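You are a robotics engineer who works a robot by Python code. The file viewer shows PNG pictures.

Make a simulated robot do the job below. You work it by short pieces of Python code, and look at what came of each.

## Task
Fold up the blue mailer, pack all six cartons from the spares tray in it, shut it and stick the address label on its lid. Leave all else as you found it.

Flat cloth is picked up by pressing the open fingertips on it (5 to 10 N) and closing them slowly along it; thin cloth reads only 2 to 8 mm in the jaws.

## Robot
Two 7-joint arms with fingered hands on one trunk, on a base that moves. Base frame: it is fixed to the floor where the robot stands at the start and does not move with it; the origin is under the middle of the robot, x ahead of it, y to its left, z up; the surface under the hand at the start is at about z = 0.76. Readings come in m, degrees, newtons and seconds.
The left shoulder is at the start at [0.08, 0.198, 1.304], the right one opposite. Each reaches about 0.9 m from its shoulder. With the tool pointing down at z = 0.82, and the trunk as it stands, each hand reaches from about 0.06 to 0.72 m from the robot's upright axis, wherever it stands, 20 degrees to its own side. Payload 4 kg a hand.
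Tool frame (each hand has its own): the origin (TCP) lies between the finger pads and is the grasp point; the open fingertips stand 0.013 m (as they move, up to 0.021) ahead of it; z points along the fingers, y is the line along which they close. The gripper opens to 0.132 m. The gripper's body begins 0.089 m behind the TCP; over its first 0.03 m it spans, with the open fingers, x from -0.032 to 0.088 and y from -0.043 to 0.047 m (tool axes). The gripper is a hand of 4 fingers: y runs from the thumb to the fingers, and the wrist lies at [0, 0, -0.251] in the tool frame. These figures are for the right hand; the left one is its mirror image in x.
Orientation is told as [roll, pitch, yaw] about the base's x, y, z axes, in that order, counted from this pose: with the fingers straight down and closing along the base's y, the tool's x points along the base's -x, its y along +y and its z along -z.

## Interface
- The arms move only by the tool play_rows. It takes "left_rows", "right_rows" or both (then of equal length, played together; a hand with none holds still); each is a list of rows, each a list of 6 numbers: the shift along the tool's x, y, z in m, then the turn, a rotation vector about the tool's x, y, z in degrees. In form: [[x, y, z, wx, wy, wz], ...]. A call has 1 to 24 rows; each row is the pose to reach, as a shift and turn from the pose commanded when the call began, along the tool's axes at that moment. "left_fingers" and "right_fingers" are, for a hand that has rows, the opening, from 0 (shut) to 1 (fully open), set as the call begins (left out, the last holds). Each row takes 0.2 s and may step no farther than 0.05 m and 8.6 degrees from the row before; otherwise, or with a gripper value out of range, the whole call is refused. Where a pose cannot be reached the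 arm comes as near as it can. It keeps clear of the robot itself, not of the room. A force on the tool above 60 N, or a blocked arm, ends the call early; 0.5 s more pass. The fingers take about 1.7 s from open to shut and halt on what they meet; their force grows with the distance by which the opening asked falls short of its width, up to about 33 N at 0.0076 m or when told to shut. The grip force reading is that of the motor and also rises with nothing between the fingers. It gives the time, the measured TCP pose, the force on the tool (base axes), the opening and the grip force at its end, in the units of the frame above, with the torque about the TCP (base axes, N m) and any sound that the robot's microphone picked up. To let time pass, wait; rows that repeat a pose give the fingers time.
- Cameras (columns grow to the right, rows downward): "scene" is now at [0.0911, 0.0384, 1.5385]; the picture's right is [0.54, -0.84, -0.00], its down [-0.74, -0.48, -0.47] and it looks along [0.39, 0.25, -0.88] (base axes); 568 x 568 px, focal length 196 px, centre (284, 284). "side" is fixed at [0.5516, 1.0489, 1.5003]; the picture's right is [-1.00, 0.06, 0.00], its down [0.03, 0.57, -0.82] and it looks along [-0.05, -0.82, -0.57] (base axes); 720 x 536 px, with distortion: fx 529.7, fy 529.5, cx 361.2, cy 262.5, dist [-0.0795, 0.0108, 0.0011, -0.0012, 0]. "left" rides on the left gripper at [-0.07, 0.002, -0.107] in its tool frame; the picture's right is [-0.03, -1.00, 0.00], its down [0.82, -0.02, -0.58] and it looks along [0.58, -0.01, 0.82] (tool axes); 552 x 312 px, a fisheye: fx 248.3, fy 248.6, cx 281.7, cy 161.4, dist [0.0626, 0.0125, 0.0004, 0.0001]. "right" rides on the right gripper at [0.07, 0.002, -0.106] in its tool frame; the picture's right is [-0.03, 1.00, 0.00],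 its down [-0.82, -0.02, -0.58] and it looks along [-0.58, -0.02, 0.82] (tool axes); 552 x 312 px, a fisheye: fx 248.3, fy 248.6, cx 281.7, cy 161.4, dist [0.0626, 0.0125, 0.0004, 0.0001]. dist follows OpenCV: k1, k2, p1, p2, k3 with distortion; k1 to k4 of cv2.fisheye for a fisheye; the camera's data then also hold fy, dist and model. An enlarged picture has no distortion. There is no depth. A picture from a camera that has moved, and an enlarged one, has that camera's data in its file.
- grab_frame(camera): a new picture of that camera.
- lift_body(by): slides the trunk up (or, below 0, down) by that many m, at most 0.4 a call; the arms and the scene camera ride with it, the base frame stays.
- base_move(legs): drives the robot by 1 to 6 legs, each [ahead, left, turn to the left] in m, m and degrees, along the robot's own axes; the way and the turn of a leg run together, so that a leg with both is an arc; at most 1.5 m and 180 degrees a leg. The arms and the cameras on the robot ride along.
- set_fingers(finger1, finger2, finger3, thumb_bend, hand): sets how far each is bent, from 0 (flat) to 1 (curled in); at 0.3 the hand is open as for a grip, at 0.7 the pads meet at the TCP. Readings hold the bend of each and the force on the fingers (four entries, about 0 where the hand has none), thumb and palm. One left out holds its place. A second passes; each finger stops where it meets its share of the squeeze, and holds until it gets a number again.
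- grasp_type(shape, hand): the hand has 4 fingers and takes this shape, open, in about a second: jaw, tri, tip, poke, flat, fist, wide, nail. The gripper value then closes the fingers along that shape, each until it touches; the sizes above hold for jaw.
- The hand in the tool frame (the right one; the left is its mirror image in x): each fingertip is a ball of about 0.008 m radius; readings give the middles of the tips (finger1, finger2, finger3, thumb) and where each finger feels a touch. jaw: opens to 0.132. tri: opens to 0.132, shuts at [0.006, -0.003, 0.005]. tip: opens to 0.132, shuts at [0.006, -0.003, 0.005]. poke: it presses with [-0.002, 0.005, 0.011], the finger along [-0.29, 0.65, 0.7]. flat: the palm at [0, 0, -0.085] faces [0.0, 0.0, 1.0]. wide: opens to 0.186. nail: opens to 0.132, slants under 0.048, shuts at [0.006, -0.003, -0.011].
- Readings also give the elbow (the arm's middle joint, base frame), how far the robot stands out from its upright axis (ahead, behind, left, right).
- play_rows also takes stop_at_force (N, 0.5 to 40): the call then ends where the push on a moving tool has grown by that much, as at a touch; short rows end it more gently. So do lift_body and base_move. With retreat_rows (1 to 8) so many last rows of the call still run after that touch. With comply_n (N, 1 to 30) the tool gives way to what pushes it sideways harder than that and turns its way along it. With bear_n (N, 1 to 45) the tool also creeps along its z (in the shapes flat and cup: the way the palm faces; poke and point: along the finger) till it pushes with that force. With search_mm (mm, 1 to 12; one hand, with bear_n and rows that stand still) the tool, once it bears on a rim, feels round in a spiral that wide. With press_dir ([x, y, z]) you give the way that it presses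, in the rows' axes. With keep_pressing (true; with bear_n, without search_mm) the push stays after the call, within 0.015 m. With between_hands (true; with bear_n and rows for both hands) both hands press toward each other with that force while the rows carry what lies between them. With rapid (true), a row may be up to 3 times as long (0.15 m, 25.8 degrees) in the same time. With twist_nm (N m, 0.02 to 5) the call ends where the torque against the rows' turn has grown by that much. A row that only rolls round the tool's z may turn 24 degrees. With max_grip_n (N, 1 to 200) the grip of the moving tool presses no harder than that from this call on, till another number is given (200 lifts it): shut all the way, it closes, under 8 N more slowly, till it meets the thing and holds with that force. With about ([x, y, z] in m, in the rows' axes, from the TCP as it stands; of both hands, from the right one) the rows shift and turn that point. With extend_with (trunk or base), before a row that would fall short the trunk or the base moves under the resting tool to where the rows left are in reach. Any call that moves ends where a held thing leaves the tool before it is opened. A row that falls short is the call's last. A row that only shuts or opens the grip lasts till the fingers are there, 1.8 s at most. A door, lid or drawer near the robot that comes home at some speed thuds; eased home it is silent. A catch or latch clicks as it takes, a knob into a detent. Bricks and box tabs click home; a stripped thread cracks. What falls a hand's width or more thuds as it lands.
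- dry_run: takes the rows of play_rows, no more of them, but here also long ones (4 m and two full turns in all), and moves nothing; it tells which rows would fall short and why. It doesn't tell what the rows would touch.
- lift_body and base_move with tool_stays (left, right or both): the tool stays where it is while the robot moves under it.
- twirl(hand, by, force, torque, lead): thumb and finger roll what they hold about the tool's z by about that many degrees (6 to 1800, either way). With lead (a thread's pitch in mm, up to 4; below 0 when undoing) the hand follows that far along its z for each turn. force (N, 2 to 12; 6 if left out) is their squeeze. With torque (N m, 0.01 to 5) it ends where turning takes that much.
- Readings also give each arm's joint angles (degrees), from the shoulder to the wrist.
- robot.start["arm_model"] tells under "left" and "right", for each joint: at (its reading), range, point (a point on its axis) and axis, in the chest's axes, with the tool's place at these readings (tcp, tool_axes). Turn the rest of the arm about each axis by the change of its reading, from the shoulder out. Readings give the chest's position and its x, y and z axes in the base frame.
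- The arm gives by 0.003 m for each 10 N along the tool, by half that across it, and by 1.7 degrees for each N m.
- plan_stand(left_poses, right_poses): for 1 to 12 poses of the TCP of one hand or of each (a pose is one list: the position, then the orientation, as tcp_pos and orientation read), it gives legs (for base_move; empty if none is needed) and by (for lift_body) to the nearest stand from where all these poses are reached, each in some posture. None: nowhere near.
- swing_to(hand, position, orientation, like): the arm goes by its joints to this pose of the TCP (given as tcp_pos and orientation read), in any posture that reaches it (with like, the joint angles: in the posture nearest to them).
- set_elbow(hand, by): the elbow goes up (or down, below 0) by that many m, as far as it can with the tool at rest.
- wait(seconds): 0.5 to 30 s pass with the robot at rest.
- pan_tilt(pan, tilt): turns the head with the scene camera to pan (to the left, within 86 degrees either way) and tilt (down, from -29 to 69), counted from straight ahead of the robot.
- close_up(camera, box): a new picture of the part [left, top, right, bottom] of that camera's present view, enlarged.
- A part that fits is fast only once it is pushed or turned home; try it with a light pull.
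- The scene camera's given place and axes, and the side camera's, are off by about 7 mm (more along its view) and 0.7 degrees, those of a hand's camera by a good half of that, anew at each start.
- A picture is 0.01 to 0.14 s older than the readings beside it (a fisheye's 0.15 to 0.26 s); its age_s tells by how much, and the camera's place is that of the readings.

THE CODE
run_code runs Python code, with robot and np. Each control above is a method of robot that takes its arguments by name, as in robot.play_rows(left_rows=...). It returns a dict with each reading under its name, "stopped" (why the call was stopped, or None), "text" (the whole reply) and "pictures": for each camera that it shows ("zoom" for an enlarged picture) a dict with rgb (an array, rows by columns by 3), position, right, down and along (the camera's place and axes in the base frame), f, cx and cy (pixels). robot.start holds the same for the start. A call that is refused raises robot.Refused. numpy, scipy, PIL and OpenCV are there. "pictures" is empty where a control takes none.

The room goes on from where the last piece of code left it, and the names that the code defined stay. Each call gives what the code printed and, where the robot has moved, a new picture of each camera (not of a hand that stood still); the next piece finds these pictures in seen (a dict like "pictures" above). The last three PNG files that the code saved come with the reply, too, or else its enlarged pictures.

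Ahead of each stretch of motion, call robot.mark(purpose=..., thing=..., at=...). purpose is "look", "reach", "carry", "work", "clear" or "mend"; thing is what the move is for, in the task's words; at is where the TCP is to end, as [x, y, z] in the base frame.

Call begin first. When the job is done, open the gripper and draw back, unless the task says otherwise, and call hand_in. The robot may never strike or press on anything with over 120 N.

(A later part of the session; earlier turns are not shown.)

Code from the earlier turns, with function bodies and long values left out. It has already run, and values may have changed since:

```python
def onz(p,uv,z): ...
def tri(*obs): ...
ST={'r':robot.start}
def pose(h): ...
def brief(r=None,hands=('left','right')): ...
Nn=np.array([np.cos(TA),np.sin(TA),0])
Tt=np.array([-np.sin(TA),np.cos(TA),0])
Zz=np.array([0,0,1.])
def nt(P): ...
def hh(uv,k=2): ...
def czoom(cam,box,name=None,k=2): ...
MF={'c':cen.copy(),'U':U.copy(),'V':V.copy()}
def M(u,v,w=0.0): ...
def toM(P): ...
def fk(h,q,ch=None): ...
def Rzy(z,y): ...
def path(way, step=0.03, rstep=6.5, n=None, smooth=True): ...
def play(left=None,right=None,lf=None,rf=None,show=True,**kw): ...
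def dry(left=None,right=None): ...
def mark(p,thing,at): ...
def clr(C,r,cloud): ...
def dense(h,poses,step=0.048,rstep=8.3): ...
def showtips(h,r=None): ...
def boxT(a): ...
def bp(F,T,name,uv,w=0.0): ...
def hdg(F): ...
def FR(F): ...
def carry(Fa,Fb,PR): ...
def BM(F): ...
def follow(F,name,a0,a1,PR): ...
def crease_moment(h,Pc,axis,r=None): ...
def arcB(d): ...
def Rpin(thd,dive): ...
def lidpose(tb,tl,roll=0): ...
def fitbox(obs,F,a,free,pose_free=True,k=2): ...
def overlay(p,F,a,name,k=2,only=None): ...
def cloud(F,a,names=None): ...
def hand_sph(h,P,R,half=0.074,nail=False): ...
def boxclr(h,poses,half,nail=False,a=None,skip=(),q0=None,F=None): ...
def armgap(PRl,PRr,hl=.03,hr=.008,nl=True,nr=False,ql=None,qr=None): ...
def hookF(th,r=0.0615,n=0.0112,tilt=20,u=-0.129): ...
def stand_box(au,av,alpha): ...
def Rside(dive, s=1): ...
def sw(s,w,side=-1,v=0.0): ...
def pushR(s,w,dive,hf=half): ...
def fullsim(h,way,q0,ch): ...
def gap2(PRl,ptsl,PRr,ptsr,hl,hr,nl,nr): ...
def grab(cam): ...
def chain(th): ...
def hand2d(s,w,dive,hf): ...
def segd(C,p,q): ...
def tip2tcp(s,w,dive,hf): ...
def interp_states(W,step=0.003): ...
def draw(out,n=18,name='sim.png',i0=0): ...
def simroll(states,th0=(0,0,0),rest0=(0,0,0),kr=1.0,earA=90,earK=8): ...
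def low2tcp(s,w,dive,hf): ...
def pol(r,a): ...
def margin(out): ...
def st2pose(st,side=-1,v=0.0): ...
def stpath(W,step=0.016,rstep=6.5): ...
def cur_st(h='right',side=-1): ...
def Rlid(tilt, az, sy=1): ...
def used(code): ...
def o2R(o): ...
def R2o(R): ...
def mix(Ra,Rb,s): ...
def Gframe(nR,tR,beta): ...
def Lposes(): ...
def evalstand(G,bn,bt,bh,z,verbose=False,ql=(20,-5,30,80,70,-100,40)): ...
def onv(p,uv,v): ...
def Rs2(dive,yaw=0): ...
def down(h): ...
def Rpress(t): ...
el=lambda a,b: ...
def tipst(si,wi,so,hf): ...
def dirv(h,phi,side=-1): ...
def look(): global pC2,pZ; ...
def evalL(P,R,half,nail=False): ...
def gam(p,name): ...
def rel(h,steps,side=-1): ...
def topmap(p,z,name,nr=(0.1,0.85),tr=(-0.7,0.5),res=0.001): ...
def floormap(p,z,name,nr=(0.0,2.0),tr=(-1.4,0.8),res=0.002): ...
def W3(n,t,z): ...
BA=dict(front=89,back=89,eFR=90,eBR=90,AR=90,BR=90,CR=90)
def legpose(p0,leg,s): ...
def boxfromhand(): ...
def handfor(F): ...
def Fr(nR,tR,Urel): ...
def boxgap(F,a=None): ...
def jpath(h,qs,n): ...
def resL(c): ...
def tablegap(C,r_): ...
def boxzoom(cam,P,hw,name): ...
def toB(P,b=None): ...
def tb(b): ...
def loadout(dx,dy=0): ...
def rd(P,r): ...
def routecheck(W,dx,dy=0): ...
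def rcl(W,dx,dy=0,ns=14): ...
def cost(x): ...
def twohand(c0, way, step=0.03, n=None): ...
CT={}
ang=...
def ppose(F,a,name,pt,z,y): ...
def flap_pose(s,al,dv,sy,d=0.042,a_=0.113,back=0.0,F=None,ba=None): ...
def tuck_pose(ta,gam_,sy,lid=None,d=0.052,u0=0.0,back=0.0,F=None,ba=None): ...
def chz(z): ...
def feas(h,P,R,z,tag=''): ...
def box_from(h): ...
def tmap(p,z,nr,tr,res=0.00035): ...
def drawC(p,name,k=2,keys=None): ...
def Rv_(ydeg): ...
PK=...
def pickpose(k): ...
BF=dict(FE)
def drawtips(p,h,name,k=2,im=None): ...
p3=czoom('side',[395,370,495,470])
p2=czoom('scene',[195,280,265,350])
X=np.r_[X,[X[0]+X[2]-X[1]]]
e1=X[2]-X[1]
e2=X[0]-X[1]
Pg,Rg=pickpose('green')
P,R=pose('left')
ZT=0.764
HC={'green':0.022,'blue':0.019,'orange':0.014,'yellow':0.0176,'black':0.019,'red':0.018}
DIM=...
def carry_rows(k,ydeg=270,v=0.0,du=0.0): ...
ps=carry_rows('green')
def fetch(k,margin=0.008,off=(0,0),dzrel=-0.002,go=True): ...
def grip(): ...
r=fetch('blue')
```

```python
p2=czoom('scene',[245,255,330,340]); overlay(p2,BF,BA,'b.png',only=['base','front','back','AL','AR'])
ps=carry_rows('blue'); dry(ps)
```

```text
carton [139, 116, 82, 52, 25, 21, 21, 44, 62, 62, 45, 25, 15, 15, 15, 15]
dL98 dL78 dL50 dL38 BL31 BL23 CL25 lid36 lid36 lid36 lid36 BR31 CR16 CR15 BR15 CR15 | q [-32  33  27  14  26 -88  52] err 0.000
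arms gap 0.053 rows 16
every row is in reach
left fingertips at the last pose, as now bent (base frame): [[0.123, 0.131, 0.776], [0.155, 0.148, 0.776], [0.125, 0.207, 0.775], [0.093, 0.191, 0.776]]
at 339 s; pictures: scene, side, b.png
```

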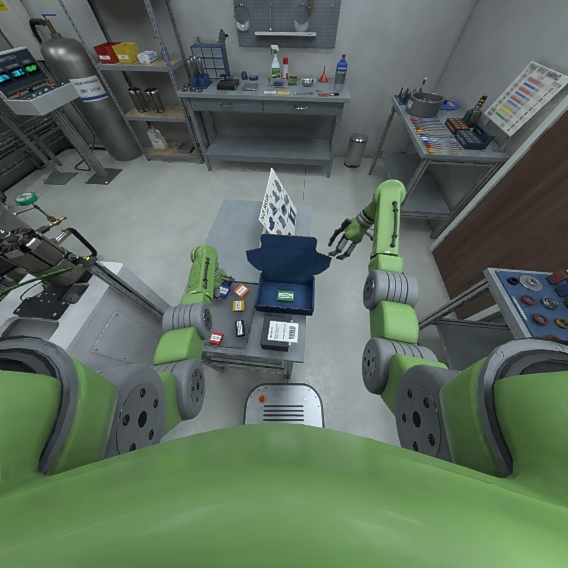

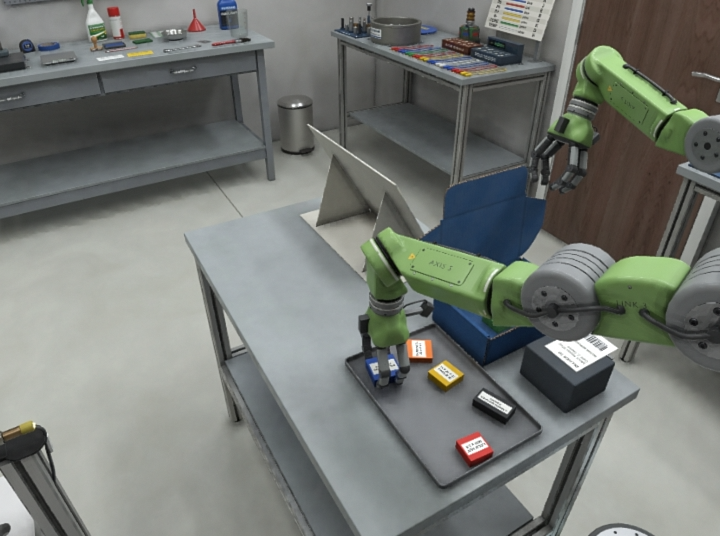

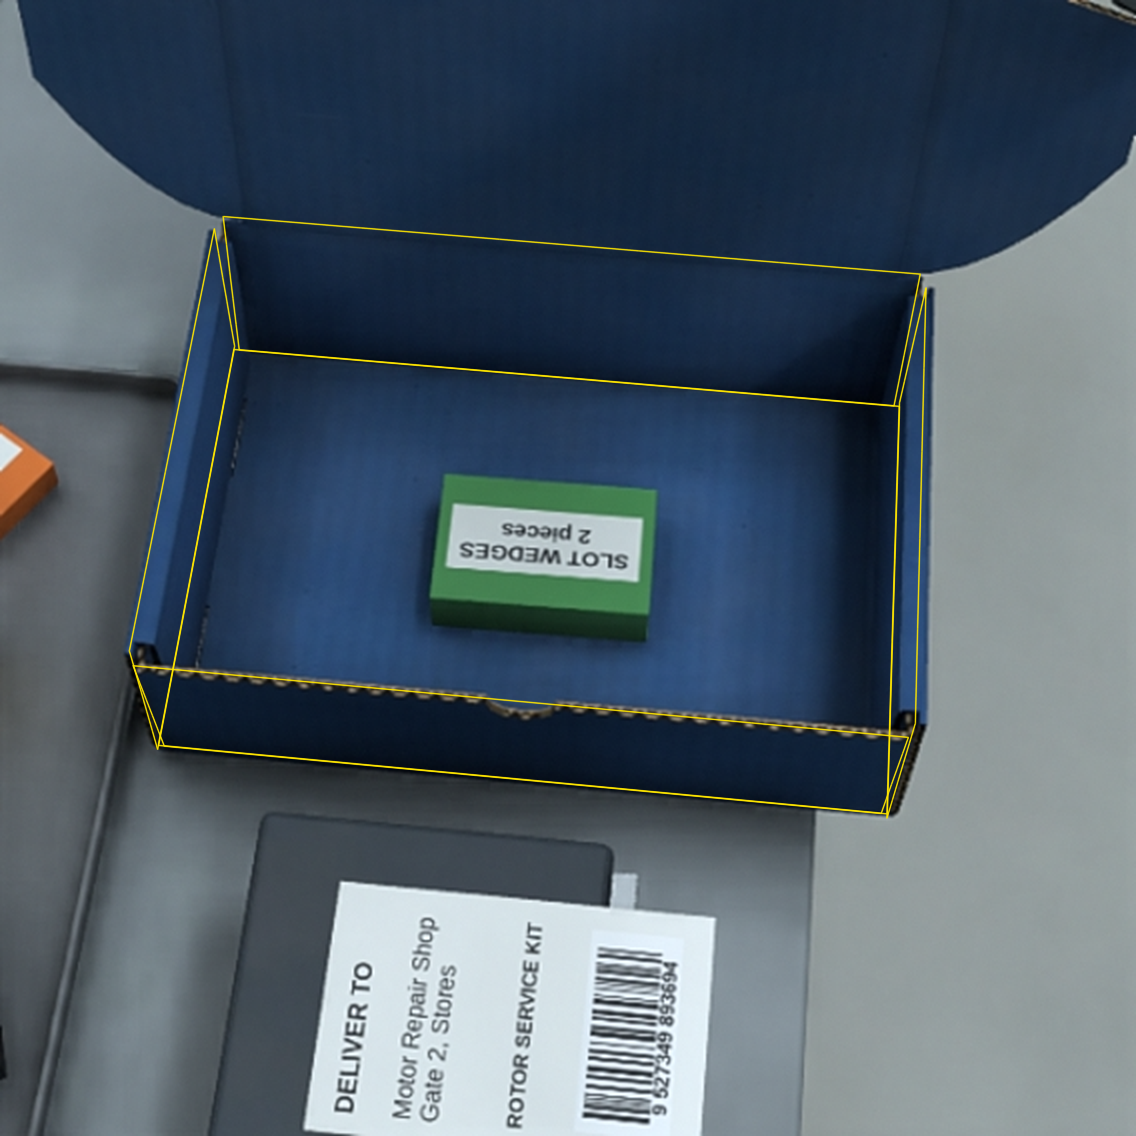

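```python
print(toM(onz(p2,[hh(x) for x in [(444,474),(657,490),(650,614),(430,596)]],0.7635+0.022)).round(4))
def place(k,ps,dz=-0.0015):
    ps=ps[:-1]+[(ps[-1][0]+dz*Zz,ps[-1][1])]
    mark('carry',k+' carton',ps[-1][0]); r=play(left=ps,show=False)
    print('placed',toM(pose('left')[0]).round(4),'target',toM(ps[-1][0]).round(4),r['left_wrist_force'],r['left_opening'],r['left_finger forces'],r['stopped'],r['time_s'],[l for l in r['text'].split('\n') if 'heard' in l]); return r
r=place('blue',ps)
if not r['stopped'] and abs(r['left_wrist_force'][2])<6:
    r=fetch('orange',margin=0.007,off=(0.001,0.003),dzrel=0.0)
    if r and not r['stopped'] and max(r['left_finger forces'])<1: grip()
```

```text
[[ 0.0375  0.0219  0.022 ]
 [-0.0383  0.023   0.022 ]
 [-0.0396 -0.0262  0.022 ]
 [ 0.0366 -0.027   0.022 ]]
placed [-0.0772  0.0003  0.0144] target [-0.076   0.      0.0147] [-0.6, 0.2, -1.5] 0.0514 [10.4, 10.5, 10.6, 0.0, 10.5, 0.1] None 343.2 []
CR14 BR21 lid36 lid36 lid35 CL22 AL17 CL18 BL17 AL19 BL22 dL18 dL11 dL7 dL5 dL5 | q [  1  13  52  14  28 -94  78] err 0.000
rows 16
released 0.0689 [0.1, 0.1, 0.0, 0.0, 0.1, 0.0] None 344.4
at pick [ 0.001 -0.004 -0.   ] [0.2, -0.2, 0.5] [0.0, 0.1, 0.0, 0.1, 0.0, 0.0] None 348.7
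t 350.0 stopped: None | base [-0.096, 0.6703, -57.6] chest z 1.3308
  left [0.39, 0.292, 0.7781] [0.0, 0.0, -96.5] F [0.8, -0.1, -1.0] open 0.0469 grip 11.9 ff [5.2, 5.0, 5.0, 0.1, 5.2, 0.1] elbow [0.23, 0.5409, 1.1229] q [0.9, 12.6, 50.0, 17.2, 28.8, -95.4, 79.0]
  right [0.0724, 0.0327, 1.0083] [4.0, -24.8, 25.2] F [-0.9, 0.6, 1.0] open 0.0363 grip 0.0 ff [0.0, 0.1, 0.0, 0.0, 0.0, 0.0] elbow [-0.1271, 0.257, 1.1913] q [11.5, 29.8, 49.9, 25.8, 80.8, -141.1, -122.2]
  TEXT: left joints allow a turn about the tool's z of: [250.0, -90.0] | stops so far: 4
[[-0.0195, 0.0264, 0.0055], [0.0178, 0.026, 0.0049], [0.0187, -0.0262, 0.0048], [-0.0182, -0.0246, 0.0057]]
at 350 s; pictures: scene, left, side
```

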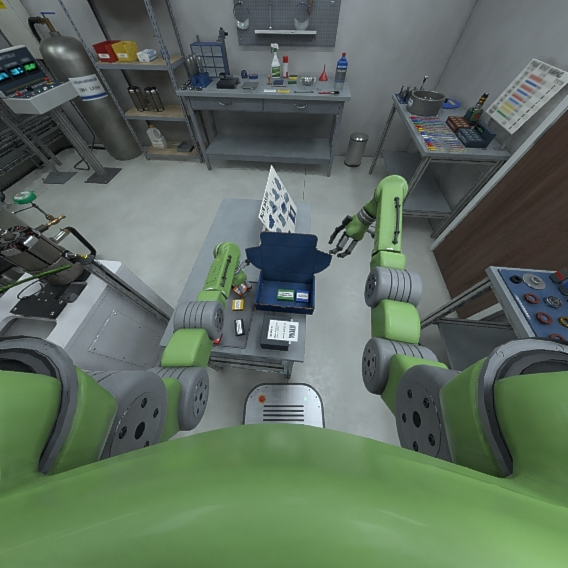

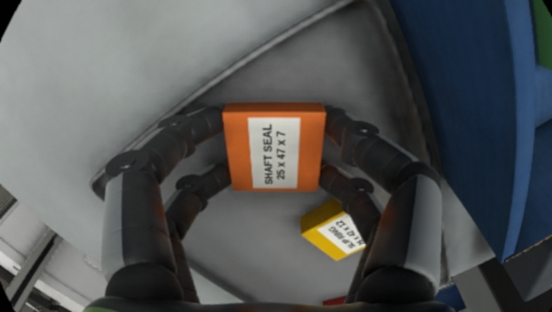

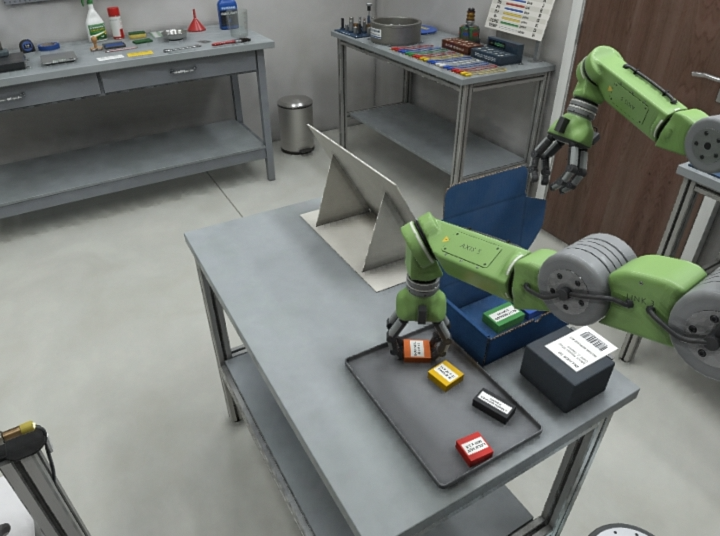

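```python
p2=czoom('scene',[225,225,340,340]); overlay(p2,BF,BA,'b.png',only=['base','front','back','AL','AR','lid','dL','dR'])
P,R=pose('left'); dz=P[2]-ZT; Re=Rzy(-Zz,MF['V']); Pe=M(0.076,0,dz+0.0005); wt=0.0755+0.02+dz; m=toM(P); print(m)
way=[(P,R),(M(m[0],m[1]-0.004,m[2]+0.028),mix(R,Re,0.12)),(M(m[0]-0.008,-0.012,wt-0.03),mix(R,Re,0.5)),(M(0.165,-0.012,wt),mix(R,Re,0.9)),(M(0.088,-0.002,wt+0.002),Re),(M(0.076,0,wt-0.03),Re),(Pe+0.014*Zz,Re)]
ps=dense('left',path(way,step=0.036,rstep=7.5)+[(Pe+0.004*Zz,Re),(Pe,Re)])
def cartclr(k,ps,dz):
    lx,ly=DIM[k]; pts=np.array([[x,y,dz] for x in np.linspace(-lx/2,lx/2,6) for y in np.linspace(-ly/2,ly/2,6)]); cl2=np.concatenate([c_ for n_,c_ in cloud(MF,BA).items() if n_!='base'])
    print('carton',[int(1000*clr(p_+pts@R_.T,np.zeros(len(pts)),cl2)) for p_,R_ in ps]); boxclr('left',ps,ly/2+0.008,skip=('base',))
cartclr('orange',ps,dz)
```

```text
[0.21676471 0.01020718 0.0146    ]
carton [55, 54, 52, 48, 41, 32, 25, 21, 22, 17, 17, 17, 17, 17]
dL13 dL27 dL42 AL42 BL39 BL34 AL28 BL23 BL23 CL21 CL16 CL15 CL15 CL15 | q [-16  11  48  22  30 -98  40] err 0.000
at 350 s; pictures: b.png
```

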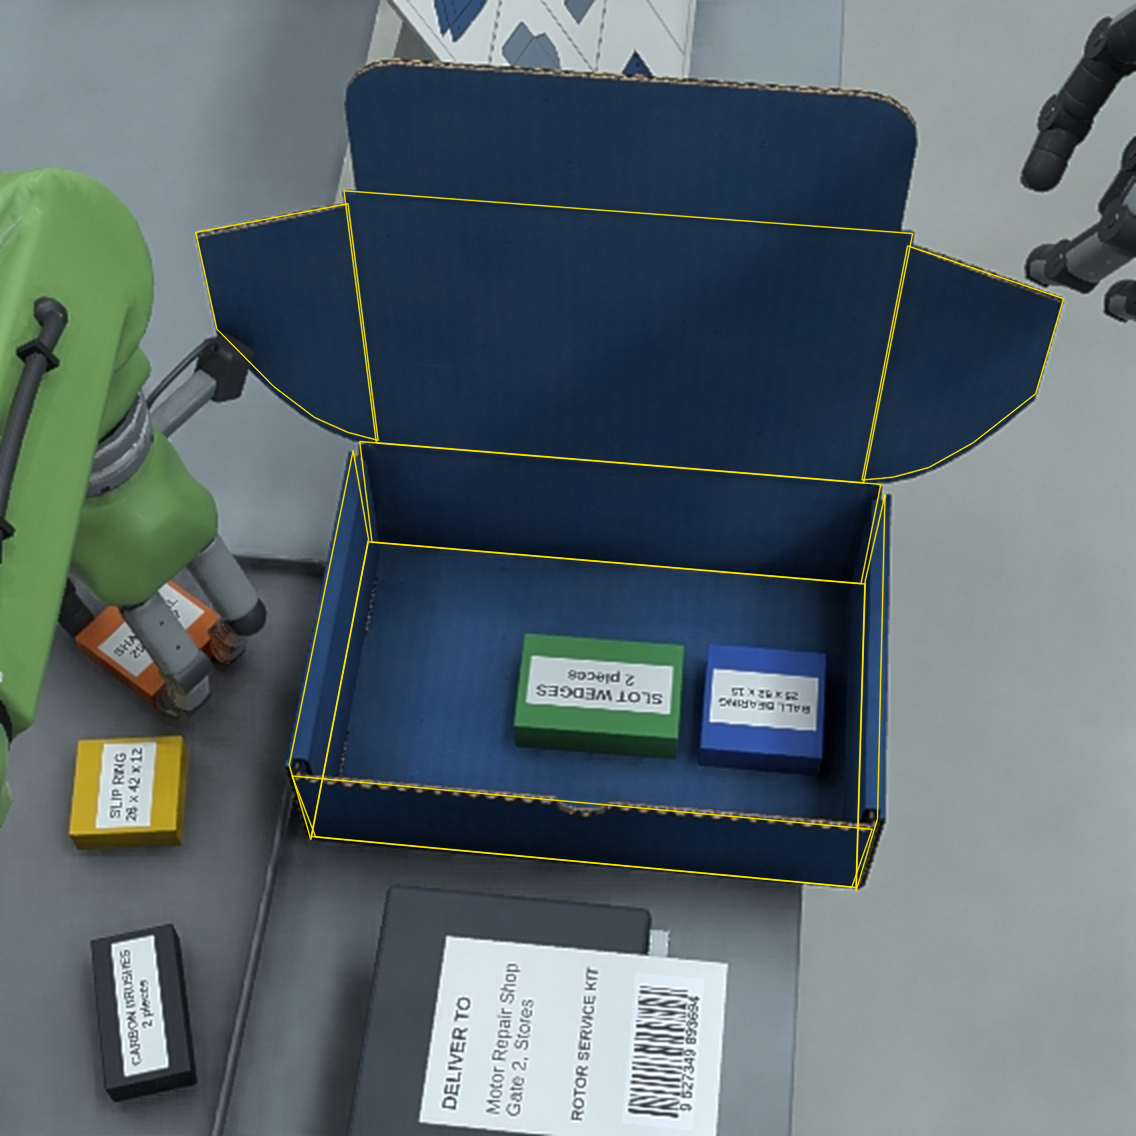

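```python
print(toM(onz(p2,[hh(x) for x in [(708,645),(826,653),(822,760),(700,750)]],0.7635+0.019)).round(4))
r=place('orange',ps)
if not r['stopped'] and abs(r['left_wrist_force'][2])<6:
    r=fetch('yellow',margin=0.008,off=(0.0,0.002),dzrel=0.0)
    if r and not r['stopped'] and max(r['left_finger forces'])<1: grip()
p2=czoom('scene',[225,245,335,355]); overlay(p2,BF,BA,'b.png',only=['base','front','back','AL','AR'])
ps=carry_rows('yellow')
```

```text
[[-0.0497  0.0264  0.019 ]
 [-0.1056  0.0276  0.019 ]
 [-0.1058 -0.0293  0.019 ]
 [-0.0498 -0.0298  0.019 ]]
placed [ 0.0762 -0.0031  0.0158] target [0.076  0.     0.0131] [0.6, 0.1, 0.1] 0.0463 [9.9, 10.0, 9.8, 0.0, 9.9, 0.1] None 353.5 []
CL15 BL15 CL17 CL17 AL21 AL41 AL54 AL59 AL45 AL41 | q [   1  -15   67   32   32 -102   35] err 0.000
rows 10
released 0.0637 [0.0, 0.0, 0.1, 0.0, 0.0, 0.1] None 354.7
at pick [-0.001 -0.003 -0.002] [1.0, -0.3, 3.1] [0.7, 0.9, 1.3, 0.0, 0.1, 0.0] None 357.1
carton [55, 42, 23, 21, 21, 29, 64, 67, 60, 39, 19, 19, 19, 19]
AL53 AL38 AL24 BL21 BL23 CL31 lid39 lid38 lid37 lid38 BR17 BR15 CR15 CR15 | q [-32  29  37  13  28 -94  54] err 0.000
arms gap 0.053 rows 14
at 357 s; pictures: scene, left, side, b.png
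```

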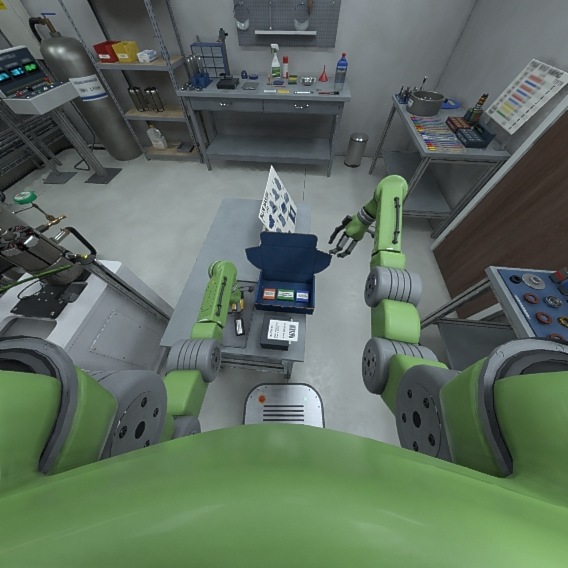

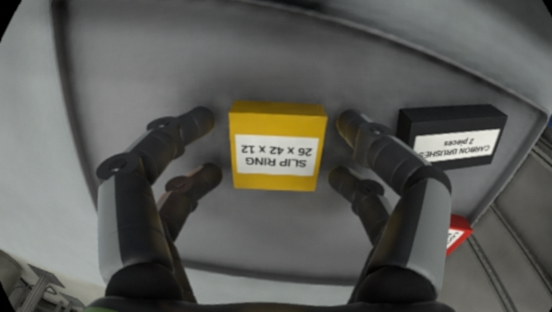

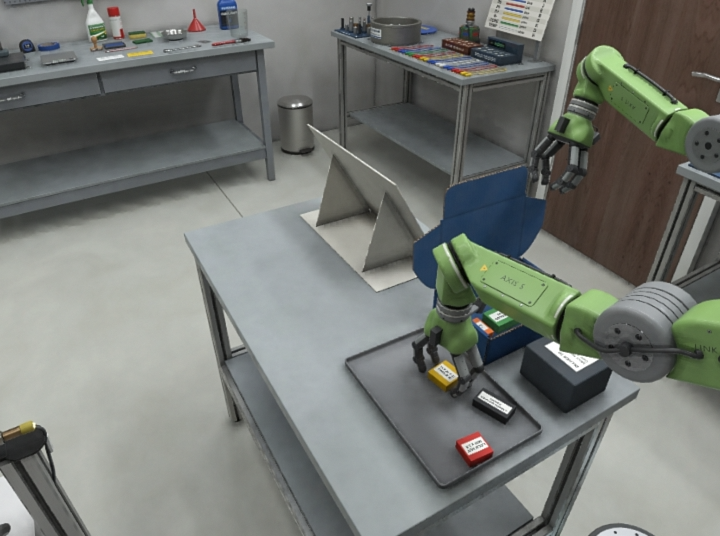

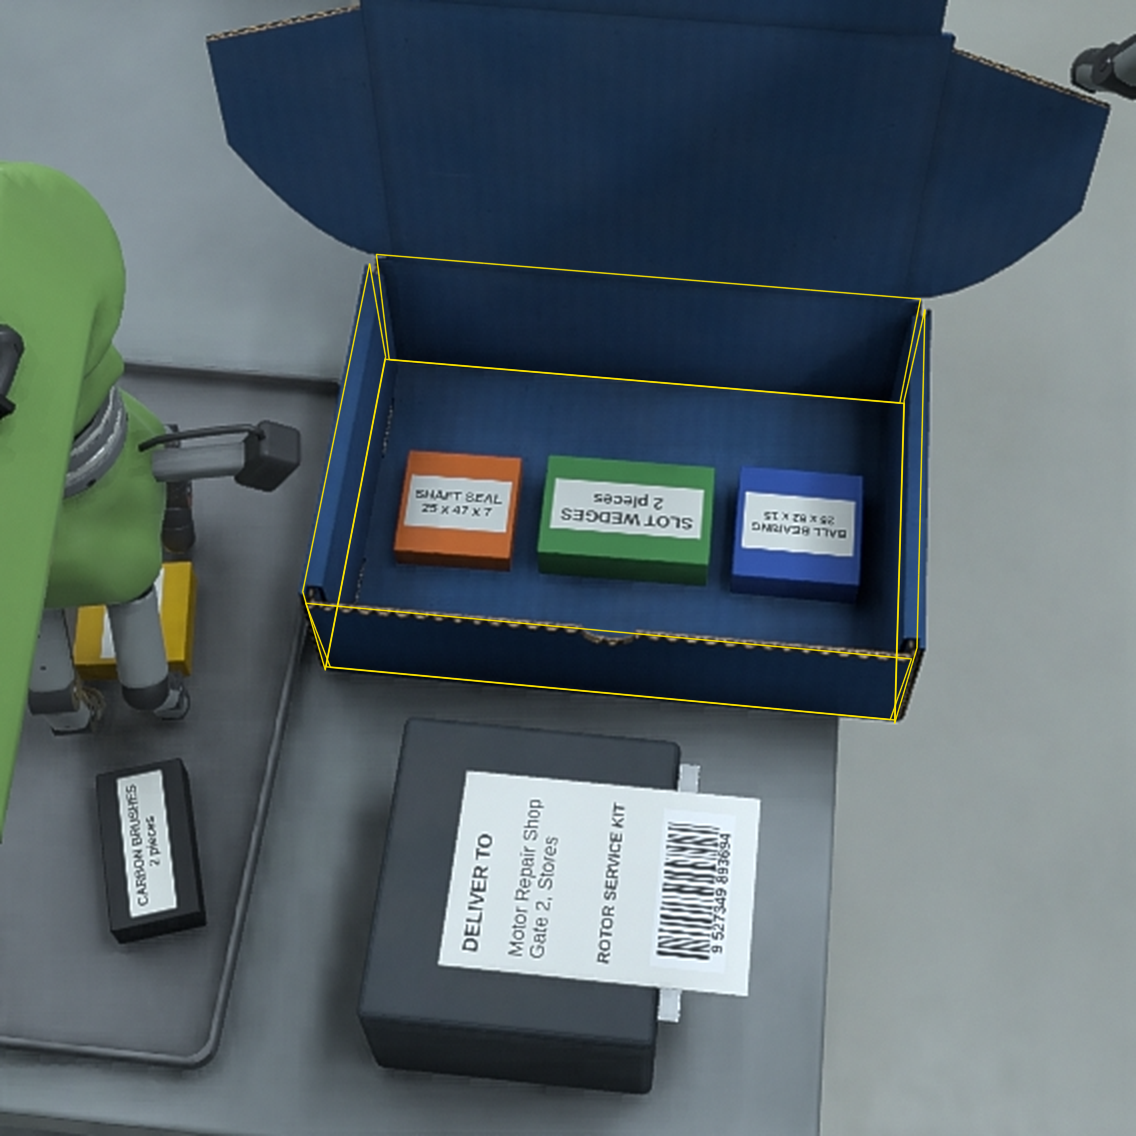

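```python
P,R=pose('left'); r=play(left=[(P+0.0028*Zz+0.001*Tt,R)],lf=0.0,max_grip_n=12,show=False)
print(r['left_opening'],r['left_finger forces'],r['time_s'])
if min(np.array(r['left_finger forces'])[[0,1,2,4]])<3: r=grip()
print(nt(pose('left')[0]))
ps=carry_rows('yellow',du=-0.001)
if min(np.array(r['left_finger forces'])[[0,1,2,4]])>3:
    r=place('yellow',ps,dz=-0.001)
```

```text
0.0477 [0.0, 0.4, 0.0, 0.0, 0.3, 0.0] 357.8
t 358.5 stopped: None | base [-0.096, 0.6703, -57.6] chest z 1.331
  left [0.3485, 0.3657, 0.7792] [0.0, -0.1, -142.8] F [-0.3, -1.0, 0.3] open 0.0432 grip 11.9 ff [9.6, 10.0, 8.9, 0.1, 10.5, 0.0] elbow [0.1783, 0.6142, 1.0974] q [1.5, -15.2, 68.8, 30.8, 31.5, -101.5, 34.6]
  right [0.0737, 0.0323, 1.0074] [3.9, -24.8, 25.1] F [0.0, 0.2, 0.7] open 0.0363 grip 0.0 ff [0.1, 0.0, 0.0, 0.0, 0.0, 0.0] elbow [-0.1287, 0.2579, 1.1905] q [11.4, 30.0, 49.7, 25.8, 80.7, -141.1, -122.3]
  TEXT: left joints allow a turn about the tool's z of: [210.0, -140.0] | stops so far: 4
[[-0.0181, 0.0241, 0.0056], [0.0194, 0.0242, 0.0054], [0.0183, -0.0234, 0.0056], [-0.0181, -0.0234, 0.0058]]
[0.476 0.169 0.779]
carton [59, 44, 24, 21, 21, 28, 64, 67, 60, 39, 18, 18, 18, 18]
AL56 AL41 BL26 AL23 BL24 CL32 lid39 lid38 lid38 lid38 BR16 CR14 BR14 BR14 | q [-32  28  37  13  28 -94  54] err 0.000
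arms gap 0.053 rows 14
placed [-0.08   0.     0.036] target [-0.077  -0.      0.0337] [0.3, 0.3, -1.6] 0.0432 [10.0, 10.4, 9.5, 0.1, 10.9, 0.0] None 362.2 []
at 362 s; pictures: scene, left, side
```

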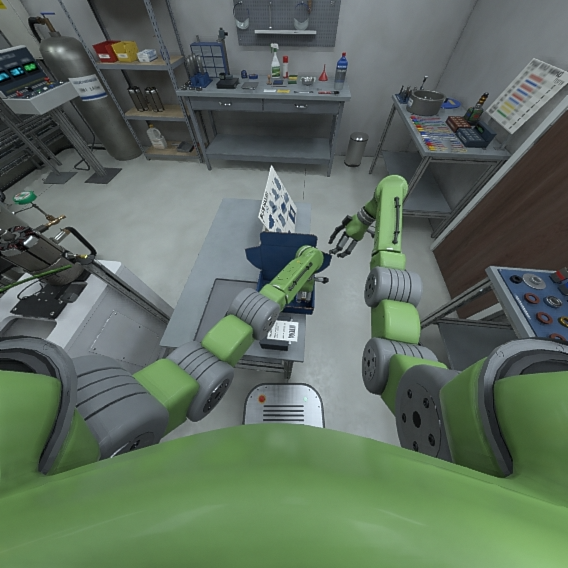

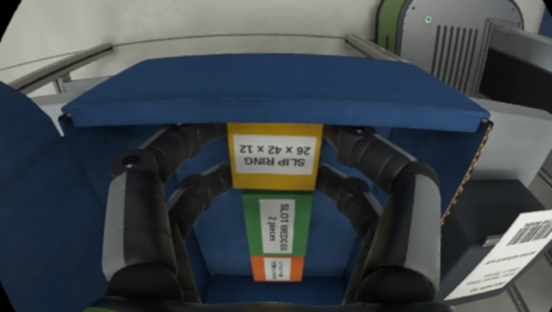

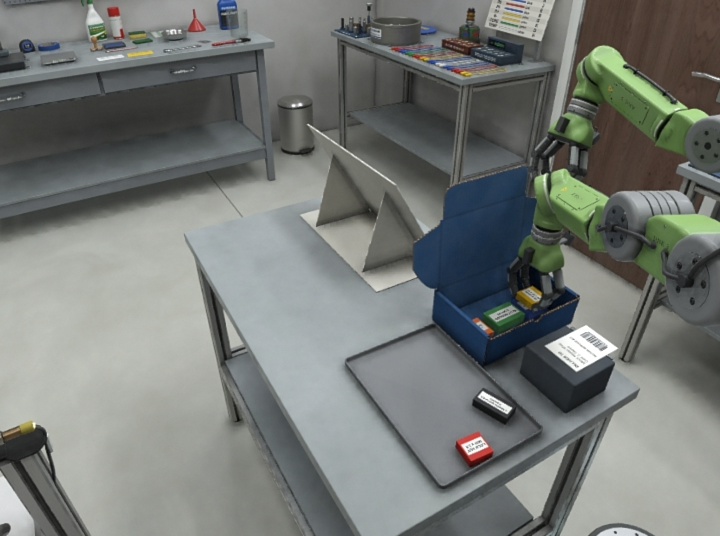

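```python
PK['black']=(198.5,0.034,0.0,'green')
e_=Rv_(-71)[:,1]; off=0.008*e_+0.001*Nn
ps=fetch('black',margin=0.0055,off=(off@Nn,off@Tt),go=False); Pg,Rg=ps[-1]; Pg=Pg+0.001*Zz
P,R=pose('left'); mark('clear','yellow carton',ps[2][0]); r=play(left=[(P,R)],lf=0.06/0.186,show=False); print(r['left_opening'],r['left_finger forces'])
if max(r['left_finger forces'])<1:
    r=play(left=ps[:2],show=False); mark('reach','black carton',Pg)
    r=play(left=dense('left',ps[2:-2]),lf=0.045/0.186); print(nt(pose('left')[0]-Pg))
    p3=czoom('side',[445,355,545,445]); drawtips(p3,'left','b.png')
```

```text
CR12 BR37 lid42 front43 front37 BL17 AL17 CL17 BL17 AL15 front19 AL30 front35 front42 front42 front43 front43 | q [  -1  -40   74   53   33 -105  -43] err 0.000
rows 17
0.059 [0.1, 0.0, 0.0, 0.1, 0.0, 0.0]
t 367.6 stopped: None | base [-0.096, 0.6703, -57.6] chest z 1.3308
  left [0.2851, 0.4391, 0.7938] [-0.2, -0.3, 135.0] F [0.8, 0.0, -0.1] open 0.0451 grip 0.0 ff [0.0, 0.0, 0.0, 0.0, 0.1, 0.1] elbow [0.1247, 0.6995, 1.0915] q [-0.6, -43.0, 78.6, 52.7, 34.0, -107.1, -42.7]
  right [0.0736, 0.0322, 1.0075] [3.9, -24.8, 25.1] F [0.1, 0.2, -0.6] open 0.0363 grip 0.0 ff [0.0, 0.1, 0.0, 0.0, 0.0, 0.0] elbow [-0.1194, 0.259, 1.1908] q [11.4, 30.1, 49.5, 25.8, 80.6, -141.0, -122.3]
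  TEXT: left joints allow a turn about the tool's z of: [140.0, -220.0] | stops so far: 4
[0.006 0.002 0.013]
at 368 s; pictures: scene, left, side, b.png
```

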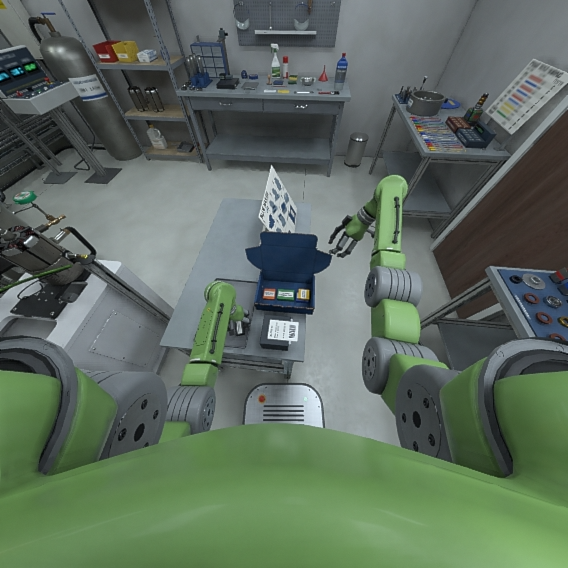

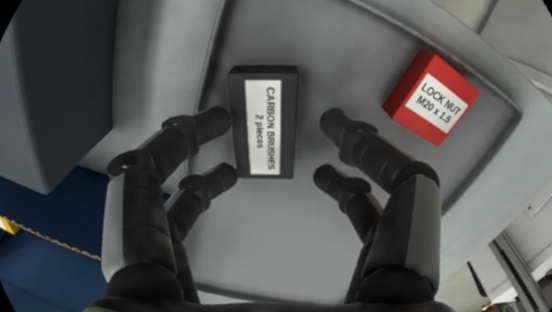

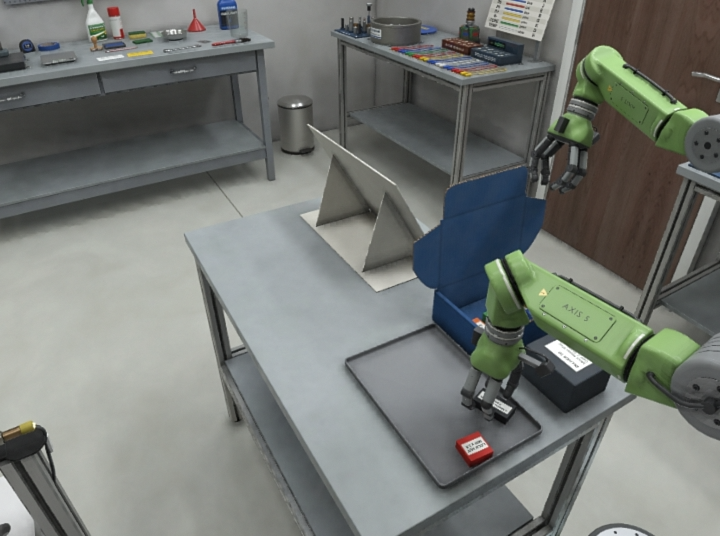

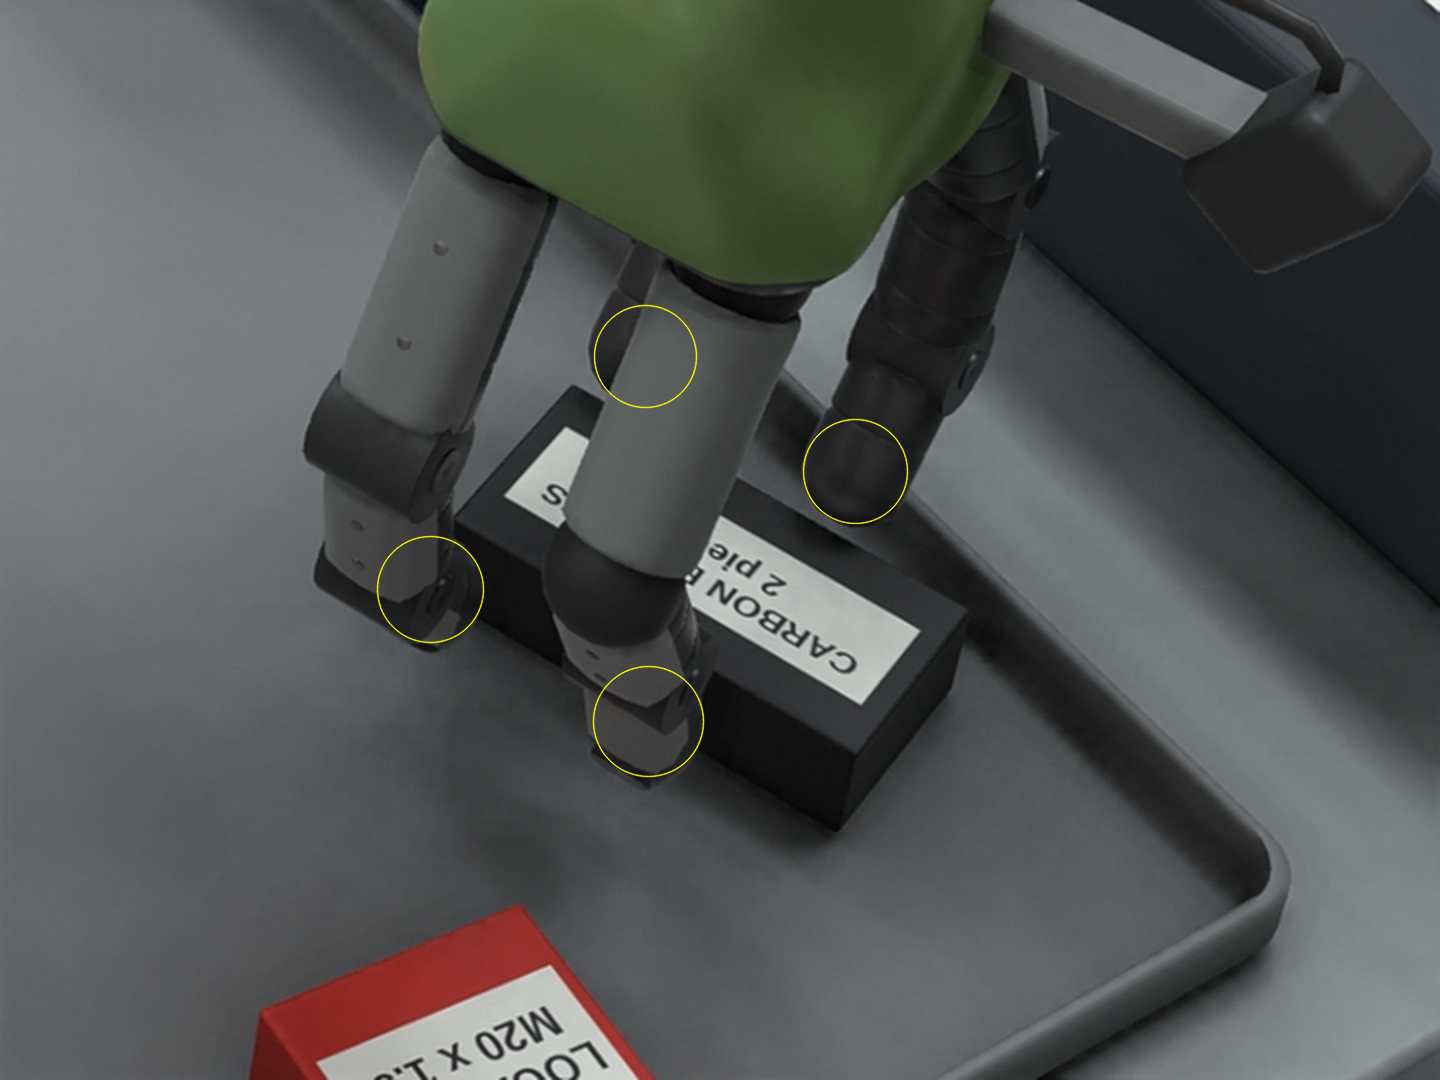

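```python
P,R=pose('left')
r=play(left=[(Pg+0.012*Zz,Rg),(Pg+0.004*Zz,Rg),(Pg,Rg)],show=False); print(nt(pose('left')[0]-Pg),r['left_wrist_force'],r['left_finger forces'])
if max(r['left_finger forces'])<1.5: r=grip()
print('carton offset in hand',np.round((CT['black']['c']-pose('left')[0])@pose('left')[1],4))
```

```text
[-0.001 -0.001  0.003] [-0.2, 0.0, 1.2] [0.8, 0.0, 0.0, 0.1, 0.0, 0.1]
t 370.4 stopped: None | base [-0.096, 0.6703, -57.6] chest z 1.3308
  left [0.2798, 0.4338, 0.7838] [0.4, 0.1, 135.6] F [0.4, -0.2, 0.7] open 0.0294 grip 12.2 ff [9.3, 9.4, 8.9, 0.1, 9.7, 0.1] elbow [0.1233, 0.6971, 1.087] q [-1.8, -41.8, 76.9, 51.8, 33.3, -104.7, -42.1]
  right [0.0734, 0.0322, 1.0075] [3.9, -24.8, 25.1] F [-0.1, 0.5, -0.9] open 0.0363 grip 0.1 ff [0.0, 0.0, 0.0, 0.0, 0.0, 0.0] elbow [-0.1255, 0.2593, 1.1902] q [11.4, 30.1, 49.5, 25.8, 80.6, -141.0, -122.3]
  TEXT: left joints allow a turn about the tool's z of: [130.0, -210.0] | stops so far: 4
[[-0.0187, 0.0193, 0.0049], [0.0175, 0.0182, 0.0052], [0.0195, -0.0176, 0.0051], [-0.0181, -0.0175, 0.0055]]
carton offset in hand [-0.0085 -0.0005  0.0017]
at 370 s; pictures: scene, left, side
```

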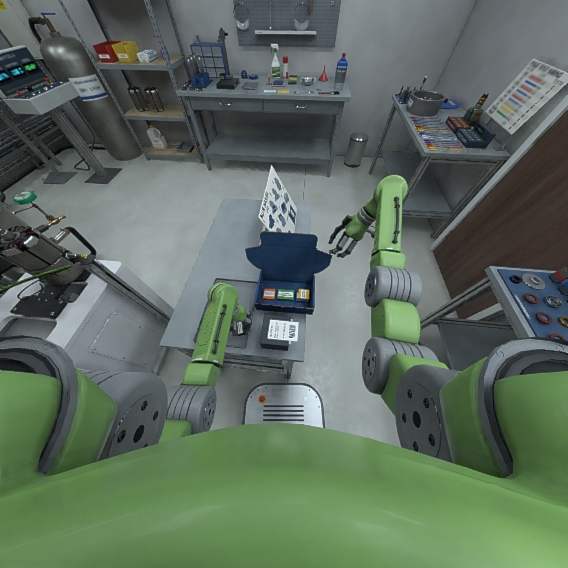

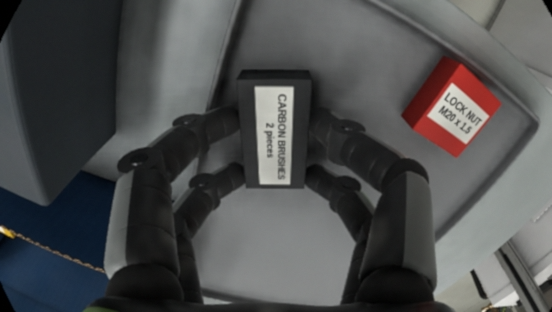

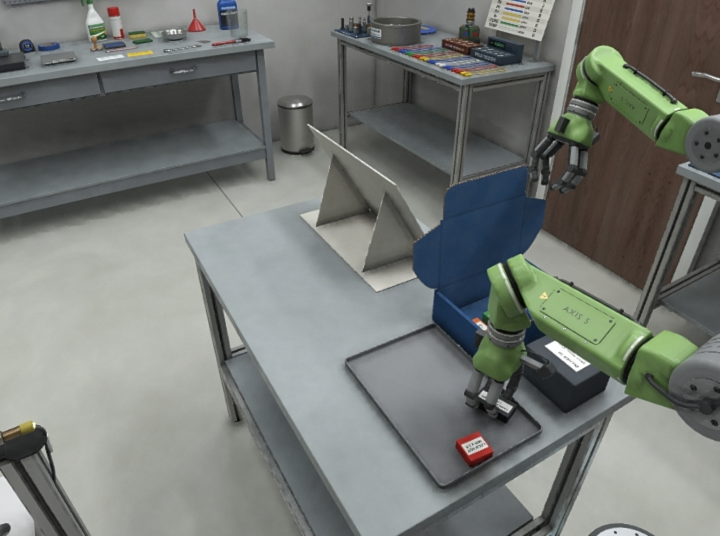

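```python
ps=carry_rows('black',du=0.0075,v=-0.002); cartclr('black',[(p_-0.0085*R_[:,0],R_) for p_,R_ in ps],0.02)
dd=[]
for p_,R_ in ps:
    C,r_=hand_sph('left',p_,R_,0.025); C=np.r_[C,[p_+R_@[x,y,0.02] for x in(-.042,.025) for y in(-.017,.017)]]; r_=np.r_[r_,[0]*4]; X=np.stack([C@Nn,C@Tt,C[:,2]],1); dd.append(int(1000*(np.linalg.norm(X-np.clip(X,(0.198,0.226,0.76),(0.338,0.343,0.837)),axis=1)-r_).min()))
print('disp',dd)
```

```text
carton [68, 67, 64, 56, 45, 32, 21, 19, 21, 21, 22, 41, 67, 68, 65, 64, 64]
front42 front42 front42 AL43 front34 front27 AL25 AL27 BL27 BL29 CL30 lid52 lid43 lid41 front37 front34 front33 | q [-23  15  54  13  30 -97  47] err 0.000
arms gap 0.105 rows 17
carton [70, 68, 64, 56, 45, 32, 21, 19, 20, 21, 22, 48, 71, 68, 65, 64, 64]
front47 front45 front43 front41 front36 front27 AL24 BL26 CL27 BL29 CL33 lid52 lid43 lid41 front37 front34 front33 | q [-24  16  53  13  30 -97  48] err 0.000
disp [52, 56, 59, 57, 53, 49, 52, 51, 53, 60, 74, 92, 101, 91, 78, 76, 75]
at 370 s; pictures: none, as the robot has not moved
```

```python
r=place('black',ps,dz=-0.002)
if not r['stopped'] and abs(r['left_wrist_force'][2])<8:
    ps=fetch('red',margin=0.007,go=False); Pg,Rg=ps[-1]
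    P,R=pose('left'); mark('clear','black carton',ps[2][0]); r=play(left=[(P,R)],lf=0.057/0.186,show=False); print(r['left_opening'],r['left_finger forces'])
    if max(r['left_finger forces'])<1:
        mark('reach','red carton',Pg); r=play(left=ps[:-3]+[(Pg+0.022*Zz,Rg)]); print(nt(pose('left')[0]-Pg))
        p3=czoom('side',[425,395,525,485]); drawtips(p3,'left','b.png')
        p2=czoom('scene',[225,245,335,355]); overlay(p2,BF,BA,'c.png',only=['base','front','back','AL','AR'])
```

```text
placed [ 0.005  -0.0006  0.0411] target [ 0.0075 -0.002   0.0403] [0.6, 0.1, 0.7] 0.0301 [11.4, 11.4, 10.6, 0.0, 12.2, 0.0] None 374.2 []
lid34 lid37 front35 BL18 BL17 CL17 AL18 AL27 front47 AL67 front83 front101 front119 front136 front147 front148 front148 | q [  18  -49   75   61   33 -105  -82] err 0.000
rows 17
0.0554 [0.0, 0.0, 0.1, 0.1, 0.0, 0.1]
t 378.9 stopped: stopped in row 13 (left hand): the arm was blocked (arm near the robot's body); the commanded pose is now the measured one | base [-0.096, 0.6703, -57.6] chest z 1.3307
  left [0.3135, 0.4522, 0.8587] [0.2, 0.1, 139.6] F [0.4, 0.2, -0.3] open 0.0557 grip 0.1 ff [0.0, 0.0, 0.0, 0.1, 0.1, 0.1] elbow [0.1228, 0.7002, 1.1182] q [5.2, -48.7, 91.8, 51.9, 39.0, -116.2, -39.3]
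  right [0.0746, 0.0329, 1.0072] [3.9, -24.8, 25.1] F [0.0, 0.0, 0.8] open 0.0363 grip 0.0 ff [0.0, 0.0, 0.0, 0.0, 0.0, 0.0] elbow [-0.1221, 0.2588, 1.1931] q [11.4, 30.2, 49.4, 25.8, 80.6, -140.9, -122.4]
  TEXT: left joints allow a turn about the tool's z of: [140.0, -210.0] | stops so far: 5 | stopped in row 13 (left hand): the arm was blocked (arm near the robot's body); the commanded pose is now the measured one
[-0.05  -0.06   0.077]
at 379 s; pictures: scene, left, side, b.png, c.png
```

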